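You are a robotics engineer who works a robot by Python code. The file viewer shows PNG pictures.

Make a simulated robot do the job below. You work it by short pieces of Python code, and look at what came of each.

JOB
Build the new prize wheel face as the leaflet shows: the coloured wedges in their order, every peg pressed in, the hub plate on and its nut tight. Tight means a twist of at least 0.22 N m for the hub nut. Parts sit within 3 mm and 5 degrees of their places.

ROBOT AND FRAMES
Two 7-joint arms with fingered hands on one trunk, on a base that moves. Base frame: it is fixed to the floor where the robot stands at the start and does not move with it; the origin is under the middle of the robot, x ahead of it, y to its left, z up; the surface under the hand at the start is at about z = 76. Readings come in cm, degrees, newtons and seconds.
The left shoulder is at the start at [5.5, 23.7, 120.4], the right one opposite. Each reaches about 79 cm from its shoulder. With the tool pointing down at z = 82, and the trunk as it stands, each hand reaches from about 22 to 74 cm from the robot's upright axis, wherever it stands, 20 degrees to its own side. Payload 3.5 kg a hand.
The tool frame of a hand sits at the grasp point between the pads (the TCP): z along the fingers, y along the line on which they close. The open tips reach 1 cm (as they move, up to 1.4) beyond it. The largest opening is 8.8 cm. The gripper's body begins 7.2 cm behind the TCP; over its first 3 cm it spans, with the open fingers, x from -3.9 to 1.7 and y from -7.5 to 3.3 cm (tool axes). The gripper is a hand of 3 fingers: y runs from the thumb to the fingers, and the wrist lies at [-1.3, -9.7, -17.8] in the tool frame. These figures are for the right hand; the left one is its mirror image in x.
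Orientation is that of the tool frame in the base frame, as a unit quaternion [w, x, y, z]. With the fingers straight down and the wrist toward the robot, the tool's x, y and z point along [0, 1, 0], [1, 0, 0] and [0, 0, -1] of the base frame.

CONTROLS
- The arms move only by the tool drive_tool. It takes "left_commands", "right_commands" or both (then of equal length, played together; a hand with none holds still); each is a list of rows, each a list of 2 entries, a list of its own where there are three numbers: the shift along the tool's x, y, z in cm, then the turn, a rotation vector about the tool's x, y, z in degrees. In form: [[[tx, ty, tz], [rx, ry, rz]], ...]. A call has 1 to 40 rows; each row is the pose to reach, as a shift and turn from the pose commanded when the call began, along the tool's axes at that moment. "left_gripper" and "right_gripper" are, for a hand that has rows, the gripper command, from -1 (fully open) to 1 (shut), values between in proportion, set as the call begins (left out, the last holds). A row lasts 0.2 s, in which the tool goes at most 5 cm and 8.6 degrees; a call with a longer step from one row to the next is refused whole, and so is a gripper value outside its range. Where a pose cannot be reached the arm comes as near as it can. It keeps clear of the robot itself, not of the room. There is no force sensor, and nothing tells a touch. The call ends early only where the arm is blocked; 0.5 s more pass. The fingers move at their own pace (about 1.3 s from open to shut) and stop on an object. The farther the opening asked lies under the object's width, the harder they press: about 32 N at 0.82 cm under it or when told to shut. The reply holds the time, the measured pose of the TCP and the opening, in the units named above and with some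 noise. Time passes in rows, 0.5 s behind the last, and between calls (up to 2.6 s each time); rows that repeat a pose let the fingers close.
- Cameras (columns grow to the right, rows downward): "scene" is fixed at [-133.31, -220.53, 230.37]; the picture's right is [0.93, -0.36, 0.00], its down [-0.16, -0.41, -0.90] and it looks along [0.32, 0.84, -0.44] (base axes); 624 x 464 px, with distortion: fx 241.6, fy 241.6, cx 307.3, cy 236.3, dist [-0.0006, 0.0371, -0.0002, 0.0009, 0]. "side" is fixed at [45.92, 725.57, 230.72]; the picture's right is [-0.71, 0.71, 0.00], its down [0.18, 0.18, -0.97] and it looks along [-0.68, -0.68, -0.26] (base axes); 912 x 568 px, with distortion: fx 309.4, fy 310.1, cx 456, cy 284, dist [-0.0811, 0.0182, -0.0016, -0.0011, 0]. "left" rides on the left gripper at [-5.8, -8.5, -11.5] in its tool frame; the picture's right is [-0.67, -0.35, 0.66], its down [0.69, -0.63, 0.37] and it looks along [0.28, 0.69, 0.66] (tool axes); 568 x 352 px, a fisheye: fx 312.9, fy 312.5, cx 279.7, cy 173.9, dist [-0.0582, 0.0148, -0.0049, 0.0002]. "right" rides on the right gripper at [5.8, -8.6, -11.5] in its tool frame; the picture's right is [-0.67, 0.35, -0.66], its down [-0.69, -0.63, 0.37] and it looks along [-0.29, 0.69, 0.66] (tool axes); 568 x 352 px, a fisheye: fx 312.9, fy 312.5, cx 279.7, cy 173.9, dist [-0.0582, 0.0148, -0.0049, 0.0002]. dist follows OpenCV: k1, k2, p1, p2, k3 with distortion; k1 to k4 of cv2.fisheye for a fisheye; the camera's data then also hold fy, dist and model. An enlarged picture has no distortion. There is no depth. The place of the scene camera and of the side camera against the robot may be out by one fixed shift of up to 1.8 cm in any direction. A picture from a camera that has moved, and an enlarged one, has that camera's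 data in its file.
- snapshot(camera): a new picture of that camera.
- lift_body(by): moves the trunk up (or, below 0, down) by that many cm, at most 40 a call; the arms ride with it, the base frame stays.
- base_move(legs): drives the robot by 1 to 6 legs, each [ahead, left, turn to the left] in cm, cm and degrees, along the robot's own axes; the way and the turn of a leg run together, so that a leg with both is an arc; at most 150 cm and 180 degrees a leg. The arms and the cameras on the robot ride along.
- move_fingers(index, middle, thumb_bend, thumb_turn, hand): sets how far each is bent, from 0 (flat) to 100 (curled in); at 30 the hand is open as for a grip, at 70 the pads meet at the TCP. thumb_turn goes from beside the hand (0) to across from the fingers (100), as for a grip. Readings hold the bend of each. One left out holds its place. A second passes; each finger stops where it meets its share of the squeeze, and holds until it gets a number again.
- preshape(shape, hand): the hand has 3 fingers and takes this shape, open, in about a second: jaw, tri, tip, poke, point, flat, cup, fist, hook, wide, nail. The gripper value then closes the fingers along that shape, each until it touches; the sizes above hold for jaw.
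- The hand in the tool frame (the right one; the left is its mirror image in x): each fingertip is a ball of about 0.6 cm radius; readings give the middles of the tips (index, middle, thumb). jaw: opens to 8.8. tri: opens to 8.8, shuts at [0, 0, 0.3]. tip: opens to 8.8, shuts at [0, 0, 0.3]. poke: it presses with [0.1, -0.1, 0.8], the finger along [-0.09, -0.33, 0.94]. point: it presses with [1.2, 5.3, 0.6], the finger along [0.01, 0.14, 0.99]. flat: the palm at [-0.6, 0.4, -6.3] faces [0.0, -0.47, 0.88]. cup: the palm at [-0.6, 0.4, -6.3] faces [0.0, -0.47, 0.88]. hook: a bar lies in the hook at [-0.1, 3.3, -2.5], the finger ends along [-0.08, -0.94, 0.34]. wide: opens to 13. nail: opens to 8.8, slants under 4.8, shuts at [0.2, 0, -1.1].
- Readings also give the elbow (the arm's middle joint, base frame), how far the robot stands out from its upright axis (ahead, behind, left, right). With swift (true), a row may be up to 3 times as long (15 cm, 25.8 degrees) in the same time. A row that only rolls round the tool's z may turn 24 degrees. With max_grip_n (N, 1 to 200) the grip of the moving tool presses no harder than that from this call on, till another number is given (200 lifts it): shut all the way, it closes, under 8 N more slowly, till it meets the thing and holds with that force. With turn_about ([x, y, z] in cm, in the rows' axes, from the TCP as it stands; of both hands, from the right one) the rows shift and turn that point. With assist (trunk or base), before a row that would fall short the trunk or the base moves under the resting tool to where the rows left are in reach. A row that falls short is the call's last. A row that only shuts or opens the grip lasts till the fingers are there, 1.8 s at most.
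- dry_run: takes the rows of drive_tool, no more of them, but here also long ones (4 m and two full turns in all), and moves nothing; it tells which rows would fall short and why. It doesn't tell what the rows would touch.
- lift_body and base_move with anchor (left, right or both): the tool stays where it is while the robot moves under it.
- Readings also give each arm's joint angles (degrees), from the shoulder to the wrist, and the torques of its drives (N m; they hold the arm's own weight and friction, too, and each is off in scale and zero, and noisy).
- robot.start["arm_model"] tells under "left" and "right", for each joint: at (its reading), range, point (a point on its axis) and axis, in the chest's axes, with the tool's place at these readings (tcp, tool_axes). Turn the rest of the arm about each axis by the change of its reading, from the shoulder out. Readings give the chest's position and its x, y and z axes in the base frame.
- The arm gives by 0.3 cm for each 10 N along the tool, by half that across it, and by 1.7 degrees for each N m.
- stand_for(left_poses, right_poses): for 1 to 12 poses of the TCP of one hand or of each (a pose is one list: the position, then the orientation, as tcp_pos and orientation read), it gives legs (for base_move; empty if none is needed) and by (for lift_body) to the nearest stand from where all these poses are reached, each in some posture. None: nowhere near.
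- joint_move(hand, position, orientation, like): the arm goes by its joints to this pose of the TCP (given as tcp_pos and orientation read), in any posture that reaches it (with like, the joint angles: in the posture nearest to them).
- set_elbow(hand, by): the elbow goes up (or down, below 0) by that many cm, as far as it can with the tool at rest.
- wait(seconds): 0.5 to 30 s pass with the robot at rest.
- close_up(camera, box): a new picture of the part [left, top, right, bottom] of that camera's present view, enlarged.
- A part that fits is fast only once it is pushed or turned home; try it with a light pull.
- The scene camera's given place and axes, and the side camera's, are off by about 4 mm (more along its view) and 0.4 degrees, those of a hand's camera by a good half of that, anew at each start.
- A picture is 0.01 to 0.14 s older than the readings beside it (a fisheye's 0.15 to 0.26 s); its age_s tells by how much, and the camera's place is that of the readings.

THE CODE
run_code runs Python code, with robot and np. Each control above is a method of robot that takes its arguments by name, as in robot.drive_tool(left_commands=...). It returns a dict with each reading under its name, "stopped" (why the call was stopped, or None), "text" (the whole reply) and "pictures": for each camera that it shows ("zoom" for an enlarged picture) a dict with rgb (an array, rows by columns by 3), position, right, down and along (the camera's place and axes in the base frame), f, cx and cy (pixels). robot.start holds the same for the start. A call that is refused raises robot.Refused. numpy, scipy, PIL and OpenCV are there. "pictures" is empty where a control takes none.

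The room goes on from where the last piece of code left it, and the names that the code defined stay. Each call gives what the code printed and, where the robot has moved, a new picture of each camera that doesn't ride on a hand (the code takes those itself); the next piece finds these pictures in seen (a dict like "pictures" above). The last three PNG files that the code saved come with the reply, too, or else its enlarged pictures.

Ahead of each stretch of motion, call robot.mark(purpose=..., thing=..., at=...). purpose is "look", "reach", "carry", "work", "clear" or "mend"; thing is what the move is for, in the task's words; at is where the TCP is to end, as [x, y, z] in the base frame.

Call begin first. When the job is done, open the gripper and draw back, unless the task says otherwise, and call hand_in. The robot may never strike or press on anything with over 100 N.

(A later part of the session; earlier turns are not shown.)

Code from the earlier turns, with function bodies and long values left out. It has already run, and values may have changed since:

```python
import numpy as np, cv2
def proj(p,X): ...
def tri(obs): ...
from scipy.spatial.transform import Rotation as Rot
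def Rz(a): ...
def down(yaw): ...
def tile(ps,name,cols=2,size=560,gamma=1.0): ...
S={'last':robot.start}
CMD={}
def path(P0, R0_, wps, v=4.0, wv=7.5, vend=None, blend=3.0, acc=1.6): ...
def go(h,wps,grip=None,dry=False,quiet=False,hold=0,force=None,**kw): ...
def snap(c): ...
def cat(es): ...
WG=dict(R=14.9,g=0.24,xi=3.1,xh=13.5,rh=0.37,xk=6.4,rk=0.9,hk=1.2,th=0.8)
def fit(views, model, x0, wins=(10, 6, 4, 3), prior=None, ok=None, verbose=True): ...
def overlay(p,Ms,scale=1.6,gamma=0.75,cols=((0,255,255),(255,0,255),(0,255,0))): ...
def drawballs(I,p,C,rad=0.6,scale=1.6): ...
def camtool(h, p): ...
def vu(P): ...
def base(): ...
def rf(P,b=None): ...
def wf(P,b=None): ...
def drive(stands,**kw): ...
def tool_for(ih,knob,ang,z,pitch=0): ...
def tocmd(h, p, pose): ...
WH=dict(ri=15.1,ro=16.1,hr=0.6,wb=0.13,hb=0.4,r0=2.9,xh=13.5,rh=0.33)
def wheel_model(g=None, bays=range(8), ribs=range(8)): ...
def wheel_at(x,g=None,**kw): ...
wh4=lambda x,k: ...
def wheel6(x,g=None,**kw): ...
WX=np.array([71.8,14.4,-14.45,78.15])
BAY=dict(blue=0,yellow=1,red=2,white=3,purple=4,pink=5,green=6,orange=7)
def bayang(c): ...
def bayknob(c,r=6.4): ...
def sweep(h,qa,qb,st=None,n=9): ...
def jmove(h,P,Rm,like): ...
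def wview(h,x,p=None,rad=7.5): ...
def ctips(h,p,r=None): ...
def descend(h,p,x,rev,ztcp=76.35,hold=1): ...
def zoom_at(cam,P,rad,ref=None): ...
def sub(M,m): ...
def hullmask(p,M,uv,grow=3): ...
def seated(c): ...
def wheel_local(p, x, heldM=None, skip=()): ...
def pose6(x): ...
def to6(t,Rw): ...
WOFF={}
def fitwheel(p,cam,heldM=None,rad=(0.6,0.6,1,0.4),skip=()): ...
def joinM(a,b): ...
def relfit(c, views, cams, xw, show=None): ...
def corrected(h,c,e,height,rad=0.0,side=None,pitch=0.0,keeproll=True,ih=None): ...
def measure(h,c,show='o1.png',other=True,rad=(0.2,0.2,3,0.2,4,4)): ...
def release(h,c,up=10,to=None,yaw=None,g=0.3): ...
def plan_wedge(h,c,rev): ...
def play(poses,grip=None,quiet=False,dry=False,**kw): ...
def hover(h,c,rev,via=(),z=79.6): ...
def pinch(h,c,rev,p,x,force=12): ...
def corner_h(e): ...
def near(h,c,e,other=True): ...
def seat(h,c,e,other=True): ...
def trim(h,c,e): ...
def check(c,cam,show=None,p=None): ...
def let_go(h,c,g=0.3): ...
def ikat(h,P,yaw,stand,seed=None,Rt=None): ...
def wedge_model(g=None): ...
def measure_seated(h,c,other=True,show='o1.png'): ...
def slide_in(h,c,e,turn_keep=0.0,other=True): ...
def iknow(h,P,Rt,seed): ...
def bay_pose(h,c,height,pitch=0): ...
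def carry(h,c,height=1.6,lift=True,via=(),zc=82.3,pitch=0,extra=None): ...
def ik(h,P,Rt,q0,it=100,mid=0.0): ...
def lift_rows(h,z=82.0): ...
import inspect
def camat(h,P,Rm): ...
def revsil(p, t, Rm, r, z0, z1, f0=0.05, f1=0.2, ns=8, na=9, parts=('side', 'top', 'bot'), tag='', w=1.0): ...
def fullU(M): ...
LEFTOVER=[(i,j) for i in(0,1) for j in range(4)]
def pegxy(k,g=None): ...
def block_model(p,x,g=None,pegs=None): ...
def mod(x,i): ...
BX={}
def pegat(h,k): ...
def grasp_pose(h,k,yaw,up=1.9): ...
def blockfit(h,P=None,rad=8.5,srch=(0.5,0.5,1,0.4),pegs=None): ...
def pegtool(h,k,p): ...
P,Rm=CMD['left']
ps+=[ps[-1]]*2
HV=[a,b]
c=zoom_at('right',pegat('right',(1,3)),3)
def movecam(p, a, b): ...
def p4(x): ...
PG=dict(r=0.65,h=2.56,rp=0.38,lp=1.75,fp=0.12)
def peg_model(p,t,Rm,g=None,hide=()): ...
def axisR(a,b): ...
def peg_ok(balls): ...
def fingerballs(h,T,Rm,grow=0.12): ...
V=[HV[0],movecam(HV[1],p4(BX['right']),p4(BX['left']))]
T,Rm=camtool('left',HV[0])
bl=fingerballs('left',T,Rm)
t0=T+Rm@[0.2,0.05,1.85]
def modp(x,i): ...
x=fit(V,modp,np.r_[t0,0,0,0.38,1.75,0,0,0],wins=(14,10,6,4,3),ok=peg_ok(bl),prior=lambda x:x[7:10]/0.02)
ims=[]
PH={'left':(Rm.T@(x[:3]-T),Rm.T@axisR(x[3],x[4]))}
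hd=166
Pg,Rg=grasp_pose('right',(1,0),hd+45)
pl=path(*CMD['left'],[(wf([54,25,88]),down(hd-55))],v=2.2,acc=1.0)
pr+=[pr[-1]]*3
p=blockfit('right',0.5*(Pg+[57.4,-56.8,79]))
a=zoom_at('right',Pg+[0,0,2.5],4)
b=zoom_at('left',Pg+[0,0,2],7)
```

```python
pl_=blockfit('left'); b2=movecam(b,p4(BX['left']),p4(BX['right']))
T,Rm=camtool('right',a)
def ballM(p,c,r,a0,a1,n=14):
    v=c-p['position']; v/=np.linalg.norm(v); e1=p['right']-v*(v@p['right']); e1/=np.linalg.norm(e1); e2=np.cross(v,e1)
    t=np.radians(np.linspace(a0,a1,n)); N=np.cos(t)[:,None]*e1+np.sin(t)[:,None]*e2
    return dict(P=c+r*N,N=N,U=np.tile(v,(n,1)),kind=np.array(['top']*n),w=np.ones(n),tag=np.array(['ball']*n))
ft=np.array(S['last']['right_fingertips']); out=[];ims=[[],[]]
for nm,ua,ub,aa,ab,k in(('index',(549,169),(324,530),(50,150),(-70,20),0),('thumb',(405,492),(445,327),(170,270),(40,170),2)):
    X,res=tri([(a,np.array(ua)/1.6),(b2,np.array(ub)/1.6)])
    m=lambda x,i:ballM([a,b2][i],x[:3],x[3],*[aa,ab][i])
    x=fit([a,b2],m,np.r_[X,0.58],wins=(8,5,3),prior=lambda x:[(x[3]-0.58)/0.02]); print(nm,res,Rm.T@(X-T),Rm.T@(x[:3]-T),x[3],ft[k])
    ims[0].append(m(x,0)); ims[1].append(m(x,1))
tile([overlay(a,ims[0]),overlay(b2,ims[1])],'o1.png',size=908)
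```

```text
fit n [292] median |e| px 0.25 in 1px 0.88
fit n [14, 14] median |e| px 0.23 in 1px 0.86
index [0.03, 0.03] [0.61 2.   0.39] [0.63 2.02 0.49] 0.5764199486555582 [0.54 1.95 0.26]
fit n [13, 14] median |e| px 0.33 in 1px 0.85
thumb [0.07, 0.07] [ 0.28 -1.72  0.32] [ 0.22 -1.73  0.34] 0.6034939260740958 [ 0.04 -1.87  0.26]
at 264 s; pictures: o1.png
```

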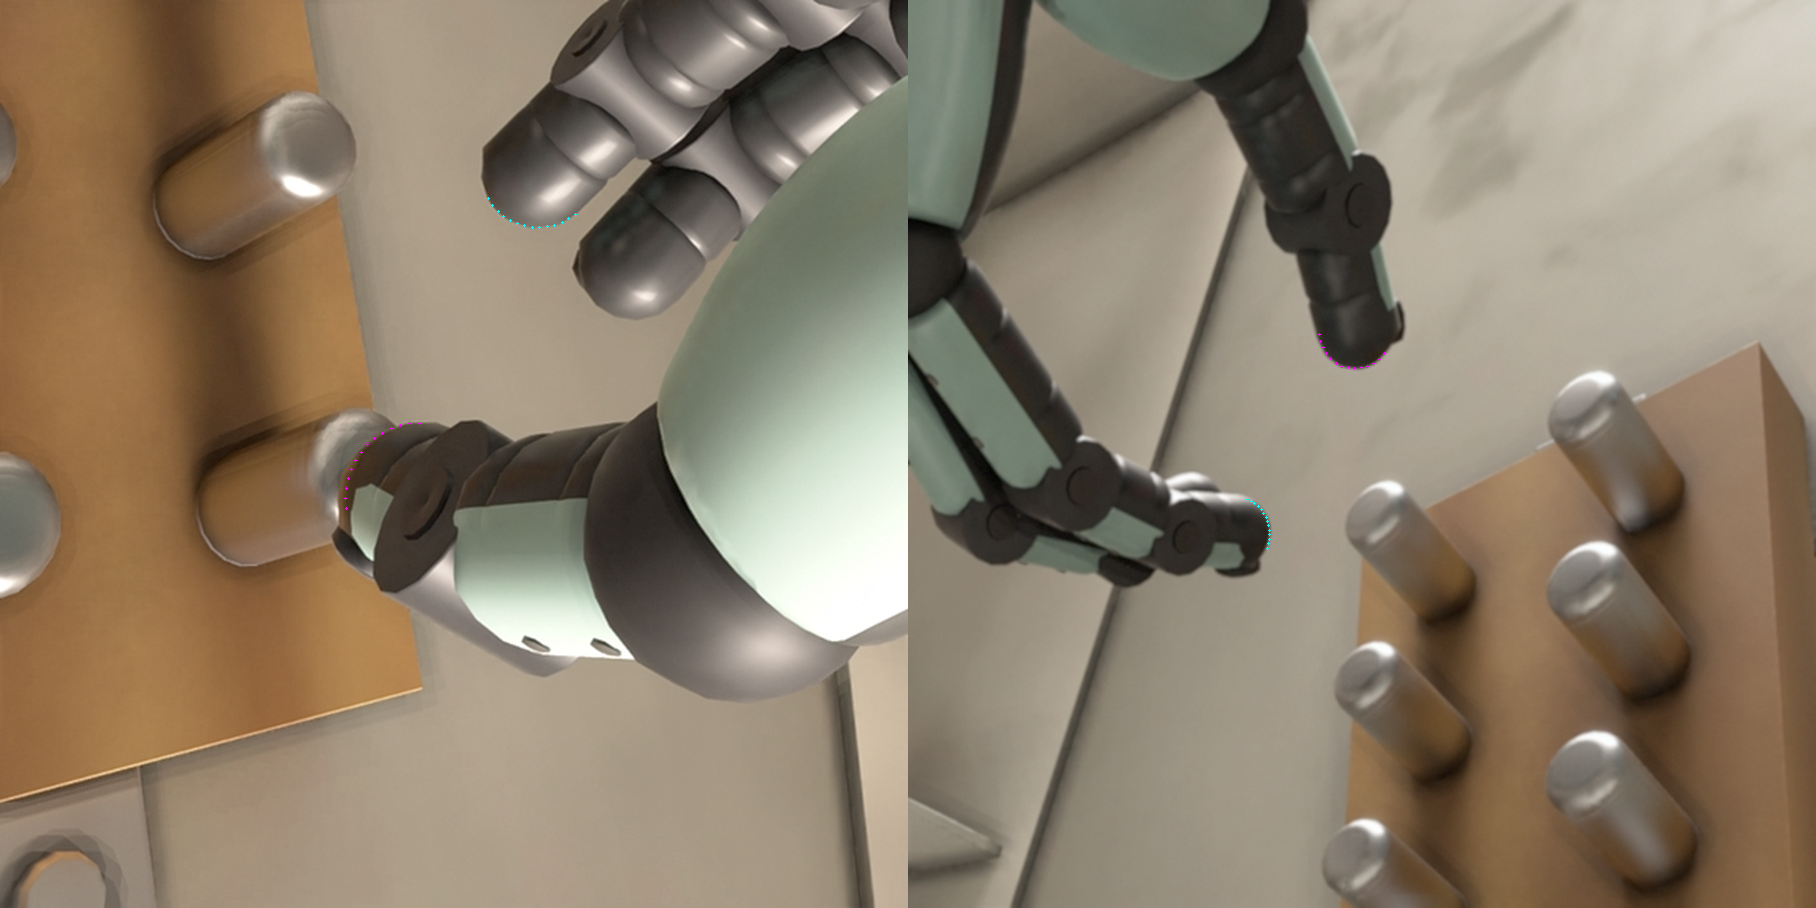

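```python
PO={'left':np.array([0.15,-0.05,0]),'right':np.array([-0.02,0.07,0])}; UP={'left':1.88,'right':2.0}
def peg_down(h,k,yaw):
    P0=np.array([BX[h][0],BX[h][1],79]); Pg,Rg=grasp_pose(h,k,yaw,UP[h]); p=blockfit(h,0.5*(Pg+P0))
    Pg,Rg=grasp_pose(h,k,yaw,UP[h]); Pc,Rc_=tocmd(h,p,(Pg,Rg)); Rc_=down(yaw)
    go(h,[(Pc+[0,0,2.2],Rc_),(Pc,Rc_)],v=1.2,acc=0.6,vend=0.4,blend=0.6,hold=2,quiet=True)
    p=blockfit(h,0.5*(Pg+P0)); t=pegtool(h,k,p)[0]; d=t-PO[h]-[0,0,UP[h]]; print('peg in tool',t,'off',d)
    if np.hypot(d[0],d[1])>0.09:
        play({h:[(Pc+Rc_@[d[0],d[1],0],Rc_)]},quiet=True); print('trimmed')
def peg_close(h,k,g=0.87,show=True):
    o='left' if h=='right' else 'right'
    play({h:[CMD[h]]*2},{h:g},max_grip_n=24,quiet=True); print(S['last'][h+'_grip_width'],S['last'][h+'_fingertips'])
    if show:
        Pg=CMD[h][0]; p=blockfit(h); print(pegtool(h,k,p)[0]); blockfit(o)
        a=zoom_at(h,Pg+[0,0,-0.5],4); b=zoom_at(o,Pg,5)
        tile([overlay(a,block_model(a,BX[h])),overlay(b,block_model(b,BX[o]))],'o1.png',size=700)
peg_down('right',(1,0),hd+45); peg_close('right',(1,0))
```

```text
fit n [282] median |e| px 0.22 in 1px 0.92
fit n [285] median |e| px 0.24 in 1px 0.92
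peg in tool [0.1  0.14 2.  ] off [0.12 0.07 0.  ]
trimmed
0.88 [[0.51, 0.75, 0.26], [-0.94, 0.81, 0.33], [0.15, -0.91, 0.2]]
fit n [281] median |e| px 0.23 in 1px 0.90
[-0.05  0.1   1.9 ]
fit n [272] median |e| px 0.28 in 1px 0.89
at 268 s; pictures: scene, side, o1.png
```

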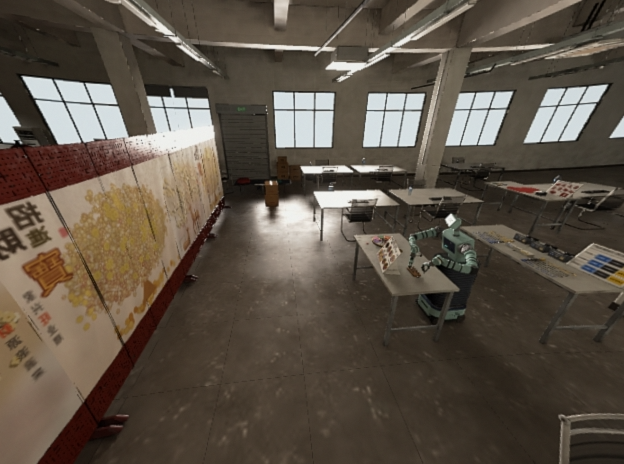

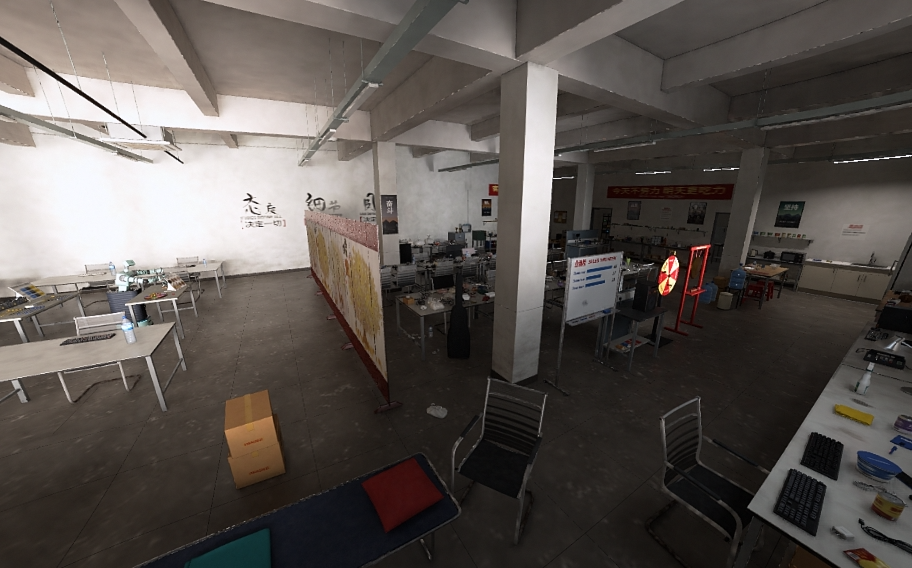

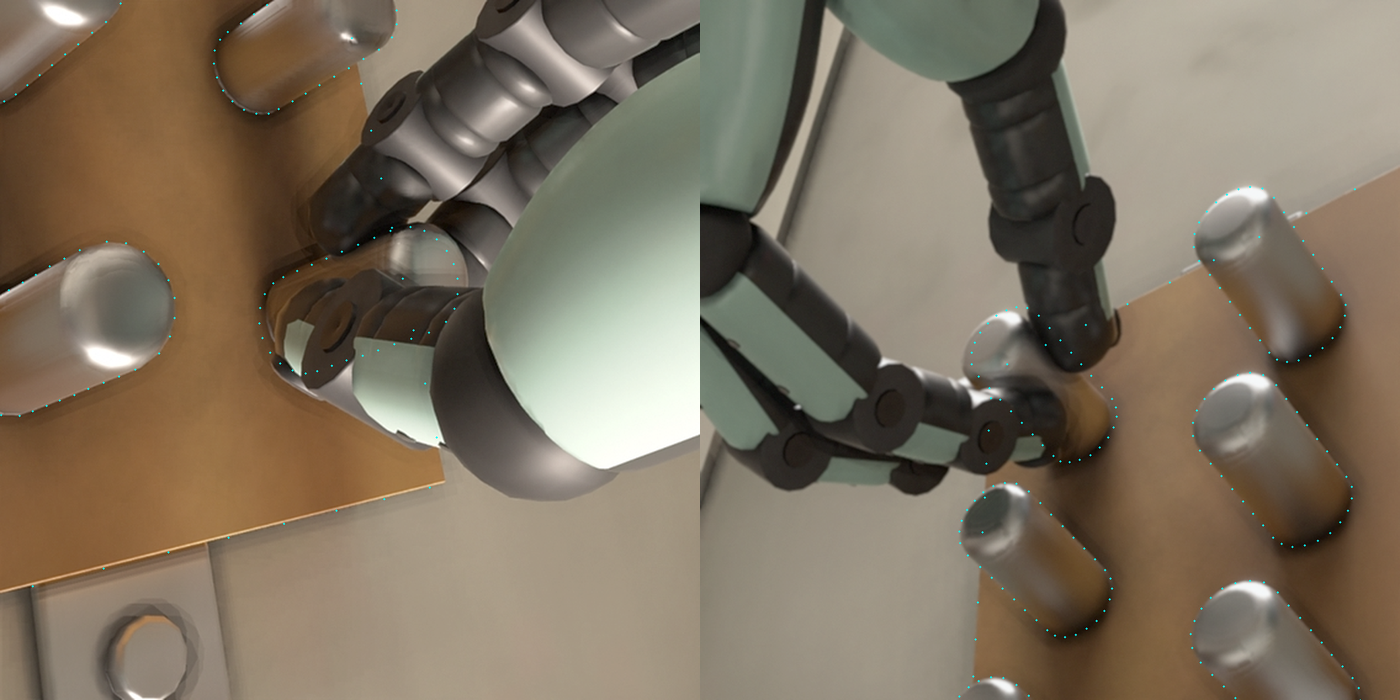

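```python
def peg_lift(h,k,to,yaw,other=None):
    P,Rm=CMD[h]; robot.mark(purpose='carry',thing='peg',at=[float(a) for a in to])
    ps=path(P,Rm,[(P+[0,0,2.0],None)],v=0.8,vend=0.8); ps+=path(*ps[-1],[(P+[0,0,7.0],None),(to,down(yaw))],v=2.6,acc=1.1,blend=2); ps+=[ps[-1]]
    d={h:ps}
    if other: 
        o='left' if h=='right' else 'right'; po=other; d[o]=[CMD[o]]*3+po
    play(d); LEFTOVER.remove(k); print(S['last'][h+'_grip_width'],S['last'][h+'_fingertips'])
peg_lift('right',(1,0),wf([56,-5,88]),hd+40)
hole=lambda c:np.r_[bayknob(c,13.5)[:2],78.95]
for h,cs,sg in(('right',['pink','green','orange','purple','blue'],1),('left',['white','red','yellow','purple','blue'],-1)):
    for c in cs:
        for y in(10,30,50):
            seed=S['last'][h+'_joint angles']; print(h,c,sg*y,*ikat(h,hole(c)+[0,0,1.9],166+sg*y,(124.8,31,166),seed=seed))
a=zoom_at('right',CMD['right'][0]+[0,0,-1.5],3.2); b=zoom_at('left',CMD['right'][0]+[0,0,-1.5],4); tile([a,b],'o1.png',size=600,gamma=0.75)
```

```text
right tcp [ 61.37 -41.22  88.15] yaw -154.0 tilt [ 0. -0.] | meas-cmd [ 0.29 -0.23  0.15] [ 0.    0.   -0.01] | w 0.9 elbow [87.47, -13.32, 104.67]
t 271.1 stopped None base [114.46, -58.66, 166.7]
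0.9 [[0.51, 0.75, 0.26], [-0.91, 0.9, 0.24], [0.01, -0.96, 0.19]]
right pink 10 [ 82.  41. -65.  76.  71. -71.  69.] 0.0 [ 68. -10.  81.]
right pink 30 [ 81.  42. -62.  72.  82. -62.  36.] 0.0 [ 68. -10.  81.]
right pink 50 [ 80.  40. -58.  63. 100. -63.   1.] 0.0 [ 68. -10.  81.]
right green 10 [ 76.  57. -65. 106.  68. -78.  85.] 0.0 [ 59. -14.  81.]
right green 30 [ 73.  59. -62. 103.  75. -65.  53.] 0.0 [ 59. -14.  81.]
right green 50 [ 72.  59. -59.  97.  93. -59.  18.] 0.0 [ 59. -14.  81.]
right orange 10 [ 76.  56. -70. 126.  67. -95. 108.] 0.0 [ 49. -10.  81.]
right orange 30 [ 72.  60. -66. 124.  67. -76.  77.] 0.0 [ 49. -10.  81.]
right orange 50 [ 69.  62. -62. 120.  78. -63.  43.] 0.0 [ 49. -10.  81.]
right purple 10 [ 91.  19. -66.  46.  71. -67.  60.] 0.0 [72. -0. 81.]
right purple 30 [ 90.  20. -62.  43.  83. -59.  27.] 0.0 [72. -0. 81.]
right purple 50 [ 92.  15. -54.  26. 101. -62. -12.] 0.0 [72. -0. 81.]
right blue 10 [  84.   38.  -76.  123.   73. -110.  128.] 0.0 [45. -0. 81.]
right blue 30 [ 79.  43. -72. 124.  66. -91.  97.] 0.0 [45. -0. 81.]
right blue 50 [ 76.  47. -68. 121.  70. -75.  65.] 0.0 [45. -0. 81.]
left white -10 [ 78.  36. -55.  75.  67. -78.  66.] 0.0 [68.  9. 81.]
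left white -30 [ 77.  37. -52.  71.  78. -69.  35.] 0.0 [68.  9. 81.]
left white -50 [ 77.  35. -48.  62.  94. -69.   3.] 0.0 [68.  9. 81.]
left red -10 [ 67.  51. -53. 105.  67. -88.  82.] 0.0 [59. 13. 81.]
left red -30 [ 66.  53. -51. 102.  75. -74.  51.] 0.0 [59. 13. 81.]
left red -50 [ 65.  53. -48.  96.  90. -69.  19.] 0.0 [59. 13. 81.]
left yellow -10 [  65.   49.  -57.  124.   68. -105.  104.] 0.0 [49.  9. 81.]
left yellow -30 [ 62.  54. -53. 123.  69. -86.  74.] 0.0 [49.  9. 81.]
left yellow -50 [ 61.  56. -51. 119.  79. -73.  42.] 0.0 [49.  9. 81.]
left purple -10 [ 89.  15. -57.  43.  65. -70.  58.] 0.0 [72. -0. 81.]
left purple -30 [ 88.  17. -54.  40.  77. -62.  26.] 0.0 [72. -0. 81.]
left purple -50 [ 92.  11. -47.  21.  95. -63. -14.] 0.0 [72. -0. 81.]
left blue -10 [  73.   32.  -65.  121.   72. -121.  124.] 0.0 [45. -0. 81.]
left blue -30 [  70.   37.  -62.  123.   67. -101.   93.] 0.0 [45. -0. 81.]
left blue -50 [ 68.  41. -59. 120.  71. -84.  63.] 0.0 [45. -0. 81.]
at 271 s; pictures: scene, side, o1.png
```

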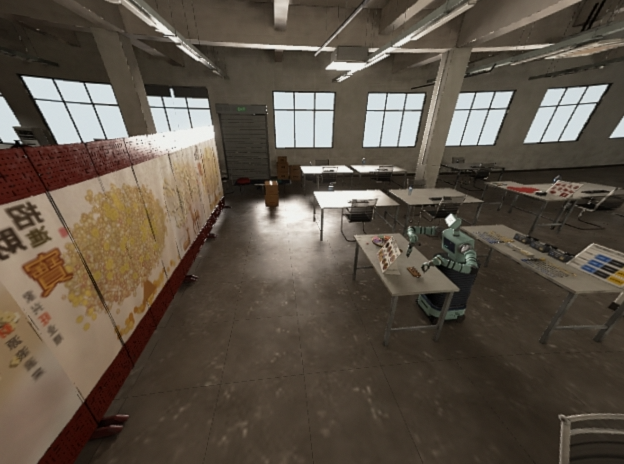

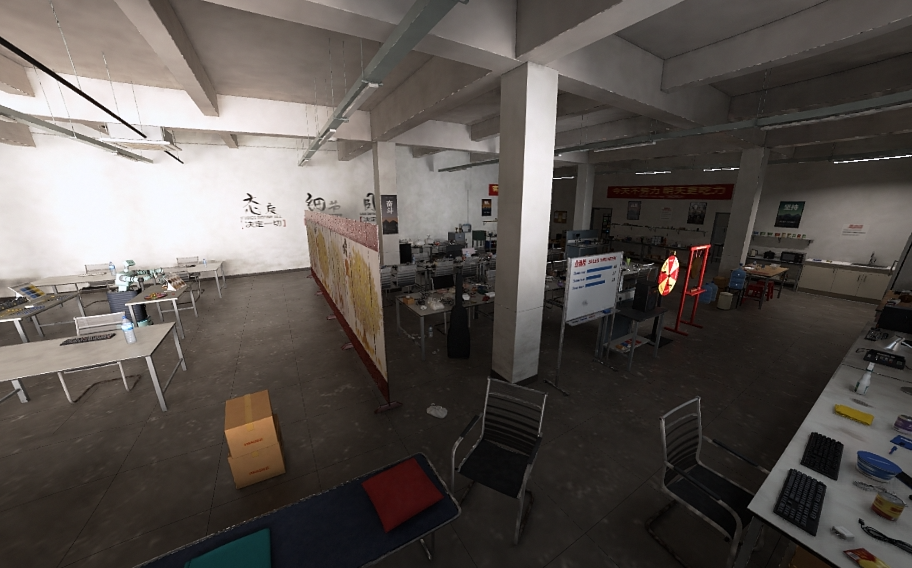

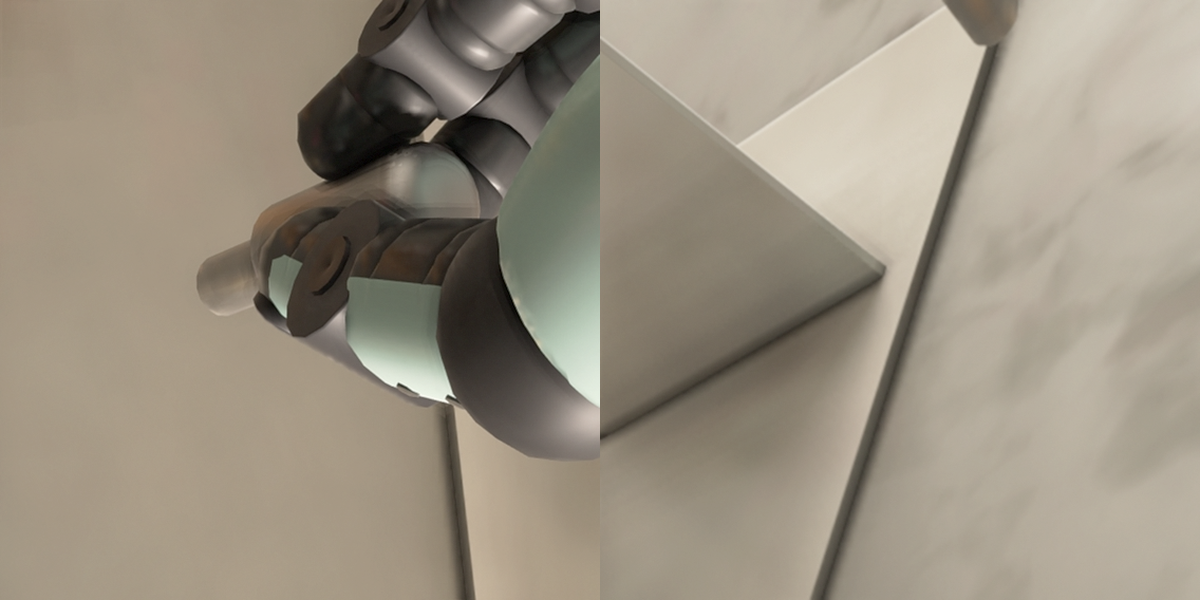

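```python
def peg_inhand(h,z0=None,wins=(10,6,4,3),verbose=True):
    p=zoom_at(h,CMD[h][0]+CMD[h][1]@[0,0,1.5],3.2); T,Rm=camtool(h,p); f0,A0=PH.get(h) or (PO[h]+[0,0,UP[h]],np.diag([1.,-1,-1])); z0=f0[2] if z0 is None else z0
    off=np.array([0.14,0.12,0.12]) if h=='right' else np.zeros(3); ok=peg_ok(fingerballs(h,T+Rm@off,Rm))
    m=lambda x,i:peg_model(p,T+Rm@x[:3],Rm@axisR(x[3],x[4])@A0)
    x=fit([p],m,np.r_[f0,0,0],wins=wins,ok=ok,prior=lambda x:[(x[2]-z0)/0.015,x[3]/8,x[4]/8],verbose=verbose)
    A=axisR(x[3],x[4])@A0; PH[h]=(x[:3],A); M=m(x,0)
    if verbose: print(h,'foot',x[:3],'lean deg',np.degrees(A[:2,2]),'tip',x[:3]-PG['lp']*A[:,2])
    return overlay(p,sub(M,ok(p,M)))
PH['right']=(np.array([-0.05,0.1,1.9]),np.diag([1.,-1,-1]))
tile([peg_inhand('left'),peg_inhand('right')],'o1.png',size=700)
robot.mark(purpose='carry',thing='pegs',at=[float(a) for a in hole('green')+[0,0,7]])
drive([(124.8,26,166.0)])
print(S['last']['left_grip_width'],S['last']['right_grip_width'])
tile([peg_inhand('left'),peg_inhand('right'),snap('left'),snap('right')],'o2.png',size=700)
```

```text
fit n [41] median |e| px 0.26 in 1px 0.93
left foot [ 0.18 -0.11  1.86] lean deg [ 1.29 -0.57] tip [ 0.14 -0.09  3.42]
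fit n [32] median |e| px 0.18 in 1px 0.97
right foot [-0.12  0.15  1.9 ] lean deg [-1.15  1.27] tip [-0.09  0.12  3.46]
legs [[0.11, -55.23, -0.7]]
at v,u [124.97  24.99] heading 166.4 stopped None t 274.6
0.64 0.73
fit n [41] median |e| px 0.38 in 1px 0.85
left foot [ 0.17 -0.12  1.86] lean deg [ 1.65 -0.56] tip [ 0.12 -0.1   3.42]
fit n [29] median |e| px 0.48 in 1px 0.72
right foot [-0.18  0.15  1.9 ] lean deg [-0.62  2.03] tip [-0.16  0.1   3.46]
at 275 s; pictures: scene, side, o1.png, o2.png
```

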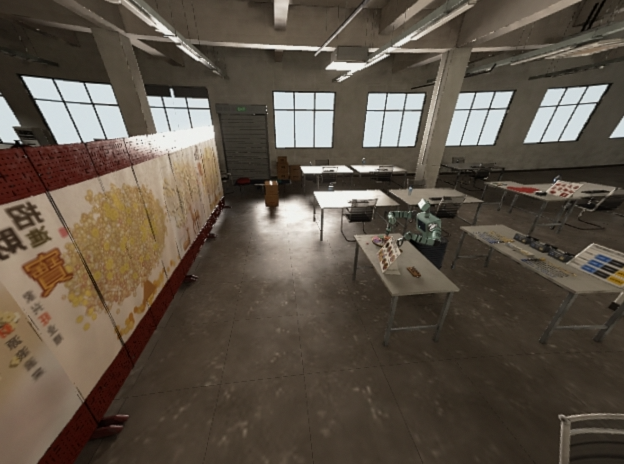

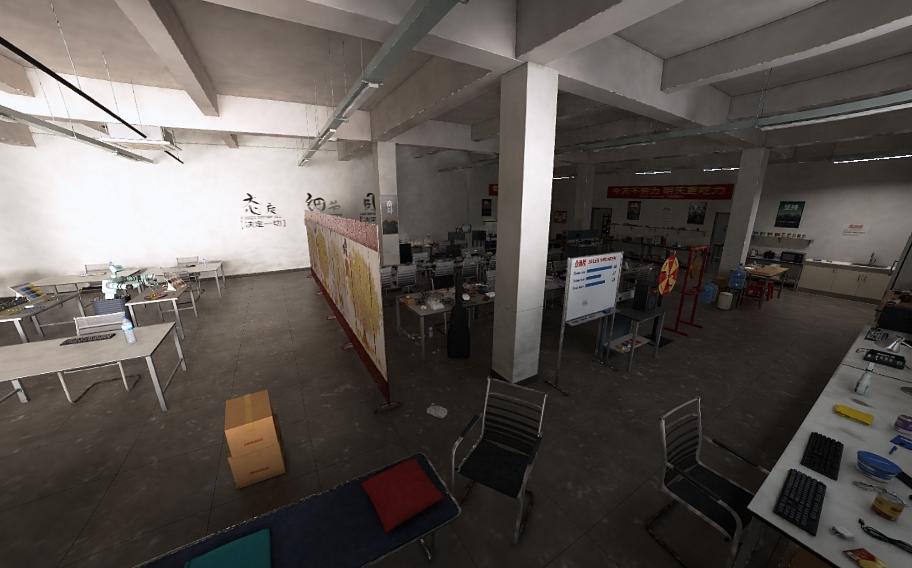

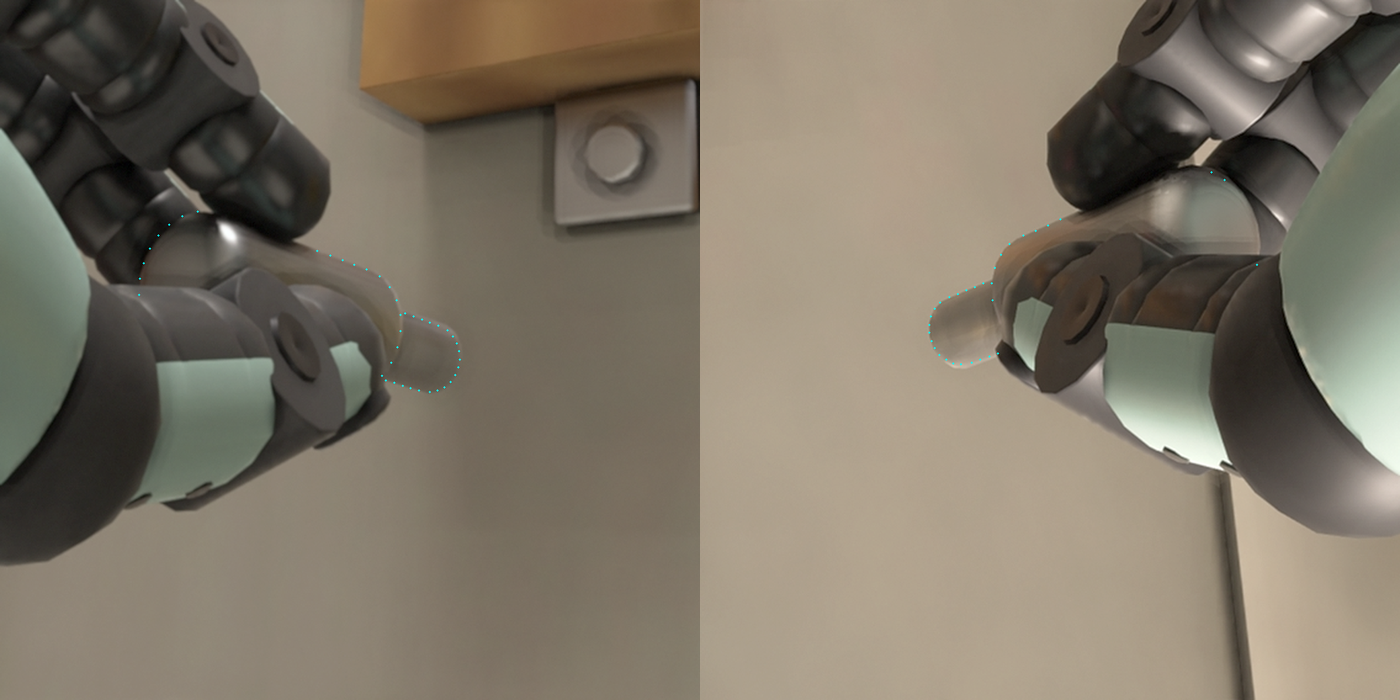

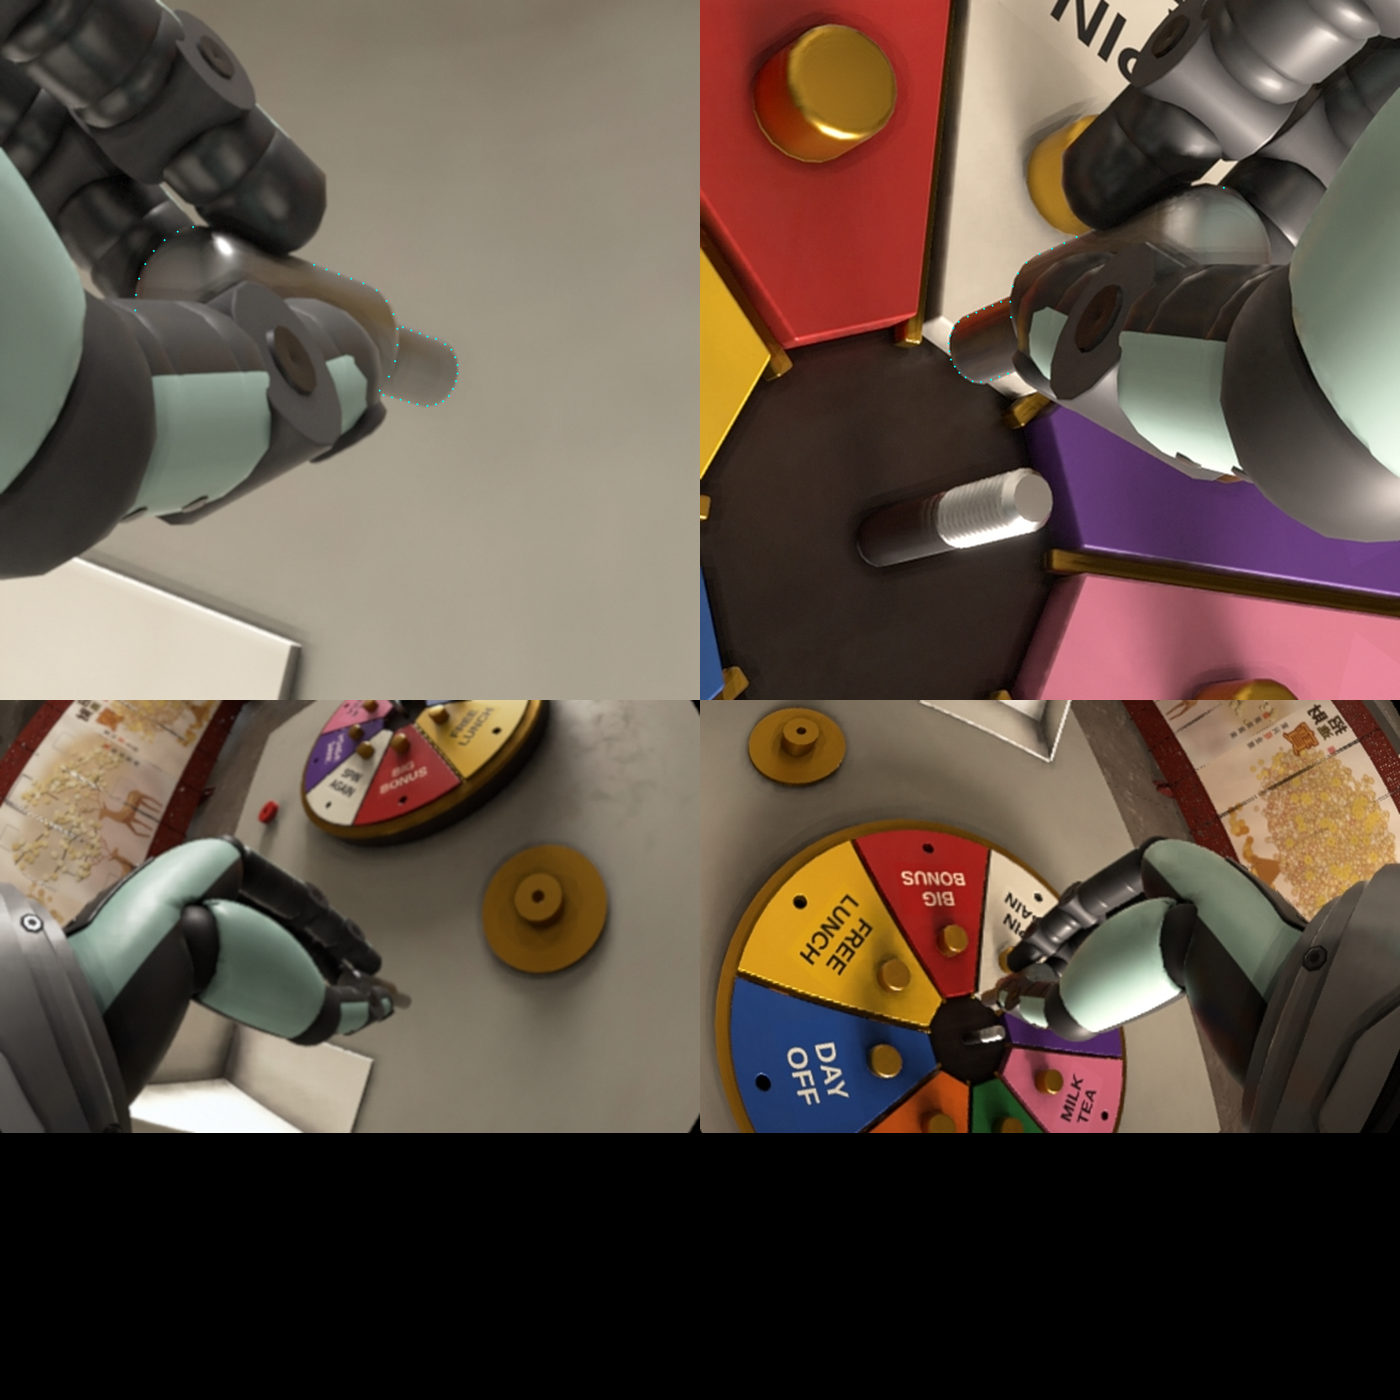

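```python
HUBV=[zoom_at('left',[75,-12,77],7),zoom_at('right',[75,-12,77],7)]
tile(HUBV,'o1.png',size=800,gamma=0.8)
for h,c,c2,sg in(('left','red','green',-1),('right','green','red',1),('left','white','pink',-1),('left','yellow','orange',-1),('left','blue','purple',-1),('right','purple','blue',1)):
    for y in(40,55,70):
        P=hole(c)+[0,0,4.3]; p=camat(h,P,down(166+sg*y)); print(h,c,sg*y,proj(p,[hole(c2),hole(c2)+[0,0,2]]).round(0).tolist(),*ikat(h,P,166+sg*y,(*vu(base()),base()[2]),seed=S['last'][h+'_joint angles']))
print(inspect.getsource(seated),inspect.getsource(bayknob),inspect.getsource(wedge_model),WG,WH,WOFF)
```

```text
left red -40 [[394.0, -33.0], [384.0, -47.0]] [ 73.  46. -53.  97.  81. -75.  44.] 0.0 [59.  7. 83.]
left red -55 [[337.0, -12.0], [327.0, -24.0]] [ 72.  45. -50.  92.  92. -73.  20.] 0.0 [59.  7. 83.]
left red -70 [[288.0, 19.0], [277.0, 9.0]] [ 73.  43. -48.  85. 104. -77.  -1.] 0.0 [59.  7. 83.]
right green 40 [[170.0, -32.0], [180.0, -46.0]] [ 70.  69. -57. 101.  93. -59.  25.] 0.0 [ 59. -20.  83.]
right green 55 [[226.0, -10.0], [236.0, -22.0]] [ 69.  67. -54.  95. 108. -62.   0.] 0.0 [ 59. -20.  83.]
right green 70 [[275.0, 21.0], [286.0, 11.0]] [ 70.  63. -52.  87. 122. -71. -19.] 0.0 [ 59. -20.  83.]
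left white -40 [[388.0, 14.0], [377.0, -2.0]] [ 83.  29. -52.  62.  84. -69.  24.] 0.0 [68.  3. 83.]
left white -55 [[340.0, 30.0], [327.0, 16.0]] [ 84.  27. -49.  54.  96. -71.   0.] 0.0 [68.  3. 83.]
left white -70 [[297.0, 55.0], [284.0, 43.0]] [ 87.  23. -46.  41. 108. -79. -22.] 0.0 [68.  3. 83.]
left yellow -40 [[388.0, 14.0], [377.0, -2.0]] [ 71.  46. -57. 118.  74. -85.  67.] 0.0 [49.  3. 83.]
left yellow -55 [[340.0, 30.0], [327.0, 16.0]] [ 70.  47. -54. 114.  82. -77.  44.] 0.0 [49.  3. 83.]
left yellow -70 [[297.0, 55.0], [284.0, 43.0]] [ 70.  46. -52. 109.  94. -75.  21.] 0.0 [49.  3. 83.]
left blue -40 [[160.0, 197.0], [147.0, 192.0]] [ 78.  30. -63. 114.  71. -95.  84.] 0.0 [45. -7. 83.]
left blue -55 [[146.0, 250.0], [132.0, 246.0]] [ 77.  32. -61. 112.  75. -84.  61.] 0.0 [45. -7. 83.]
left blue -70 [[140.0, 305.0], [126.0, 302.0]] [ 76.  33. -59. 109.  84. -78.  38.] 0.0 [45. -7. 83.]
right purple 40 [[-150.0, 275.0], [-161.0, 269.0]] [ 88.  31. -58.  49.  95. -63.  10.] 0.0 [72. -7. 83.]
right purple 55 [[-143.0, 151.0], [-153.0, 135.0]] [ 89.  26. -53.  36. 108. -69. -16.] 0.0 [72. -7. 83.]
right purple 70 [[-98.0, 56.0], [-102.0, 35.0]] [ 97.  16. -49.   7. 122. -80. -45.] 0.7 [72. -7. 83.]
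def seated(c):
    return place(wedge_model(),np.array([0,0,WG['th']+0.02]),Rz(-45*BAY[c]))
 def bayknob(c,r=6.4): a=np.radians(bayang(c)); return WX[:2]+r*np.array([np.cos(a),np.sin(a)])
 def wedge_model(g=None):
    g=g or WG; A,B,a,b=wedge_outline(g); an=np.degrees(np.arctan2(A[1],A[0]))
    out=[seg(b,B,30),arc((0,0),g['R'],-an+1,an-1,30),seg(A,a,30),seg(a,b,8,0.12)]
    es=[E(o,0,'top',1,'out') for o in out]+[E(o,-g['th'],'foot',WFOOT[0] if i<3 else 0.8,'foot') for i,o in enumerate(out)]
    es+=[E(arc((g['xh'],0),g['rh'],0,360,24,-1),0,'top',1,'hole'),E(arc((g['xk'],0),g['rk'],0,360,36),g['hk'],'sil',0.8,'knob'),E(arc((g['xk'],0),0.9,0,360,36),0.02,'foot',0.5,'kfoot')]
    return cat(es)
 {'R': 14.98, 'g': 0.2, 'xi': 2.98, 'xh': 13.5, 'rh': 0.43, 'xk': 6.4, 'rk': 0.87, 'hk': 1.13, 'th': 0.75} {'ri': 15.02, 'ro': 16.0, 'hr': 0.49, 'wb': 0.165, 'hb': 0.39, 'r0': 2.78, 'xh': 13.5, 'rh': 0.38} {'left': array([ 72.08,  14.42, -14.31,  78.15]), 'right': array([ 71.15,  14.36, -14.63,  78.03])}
at 275 s; pictures: o1.png
```

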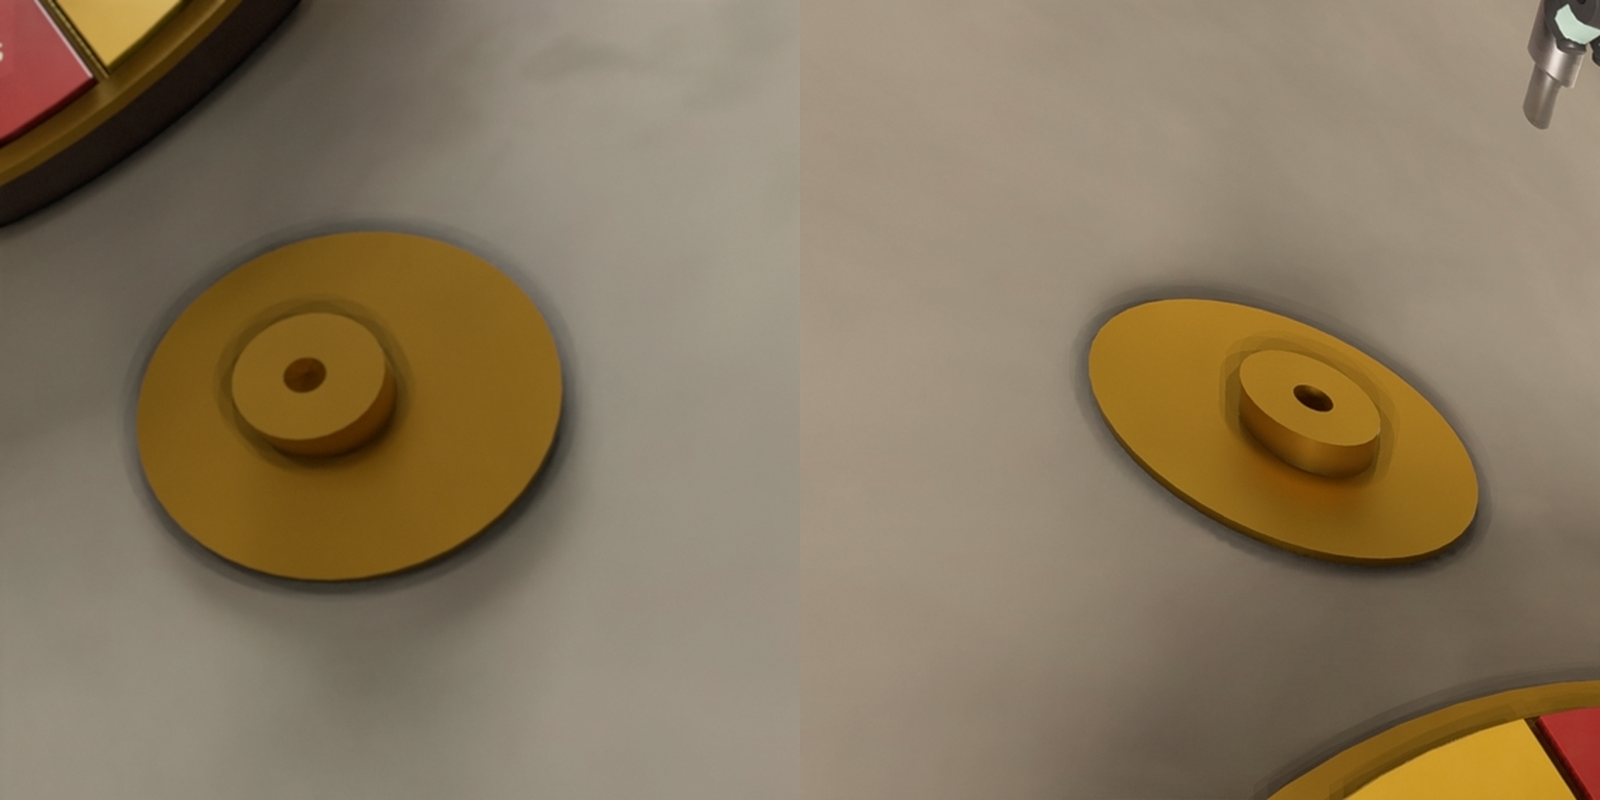

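```python
def holeapp(h,c):
    x=WOFF[h]; return np.array([x[0],x[1],x[3]+0.77])+Rz(x[2]-45*BAY[c])@[13.5,0,0]
def upright(h,yaw):
    # tool rotation that stands the held peg upright
    R0=down(yaw); ax=R0@PH[h][1][:,2]; v=np.cross(ax,[0,0,1.]); return Rot.from_rotvec(v).as_matrix()@R0
def tiptool(h): return PH[h][0]-PG['lp']*PH[h][1][:,2]
def over(h,c,yaw,gap):
    Rm=upright(h,yaw); return holeapp(h,c)+[0,0,gap]-Rm@tiptool(h),Rm
for h in('right','left'):
    p=zoom_at(h,[WX[0],WX[1],79],17); xw,Ml=fitwheel(p,h,rad=(1.0,1.0,1,0.4)); print(h,xw)
PH['right']=(np.array([-0.13,0.15,1.9]),axisR(1.5,1.0)@np.diag([1.,-1,-1])); print(np.degrees(PH['right'][1][:2,2]))
Pr_,Rr_=over('right','green',166+55,1.3); Pl_,Rl_=over('left','red',166-62,6.0)
robot.mark(purpose='carry',thing='peg',at=[float(a) for a in Pr_-[0,0,2.9]])
pr=path(*CMD['right'],[(Pr_+[0,0,4.5],Rr_),(Pr_,Rr_)],v=2.8,acc=1.1,blend=2); pr+=[pr[-1]]*3
pl=path(*CMD['left'],[(Pl_,Rl_)],v=2.4,acc=1.0); pl=[CMD['left']]*1+pl
play({'left':pl,'right':pr},dry=True); play({'left':pl,'right':pr})
a=zoom_at('right',holeapp('right','green')+[0,0,1.5],5); b=zoom_at('left',holeapp('left','green')+[0,0,1.5],5); tile([a,b],'o1.png',size=800,gamma=0.8)
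```

```text
fit n [1156] median |e| px 0.14 in 1px 0.97
right [ 71.72  14.27 -14.52  77.87  -0.33   0.07]
fit n [1120] median |e| px 0.13 in 1px 0.99
left [ 72.02  14.63 -14.48  78.19  -0.06  -0.05]
[-1.   1.5]
12 rows: every row is in reach
left tcp [68.79  1.82 88.33] yaw 104.0 tilt [-1.58 -1.23] | meas-cmd [-0.04  0.08 -0.04] [-0.29  0.11  0.03] | w 0.64 elbow [82.99, -33.26, 100.99]
right tcp [75.33 27.29 83.4 ] yaw -138.8 tilt [-1.72 -0.48] | meas-cmd [-0.03 -0.05  0.01] [-0.24 -0.06  0.23] | w 0.81 elbow [108.85, 46.37, 102.06]
t 277.3 stopped None base [127.3, -6.0, 166.4]
at 277 s; pictures: scene, side, o1.png
```

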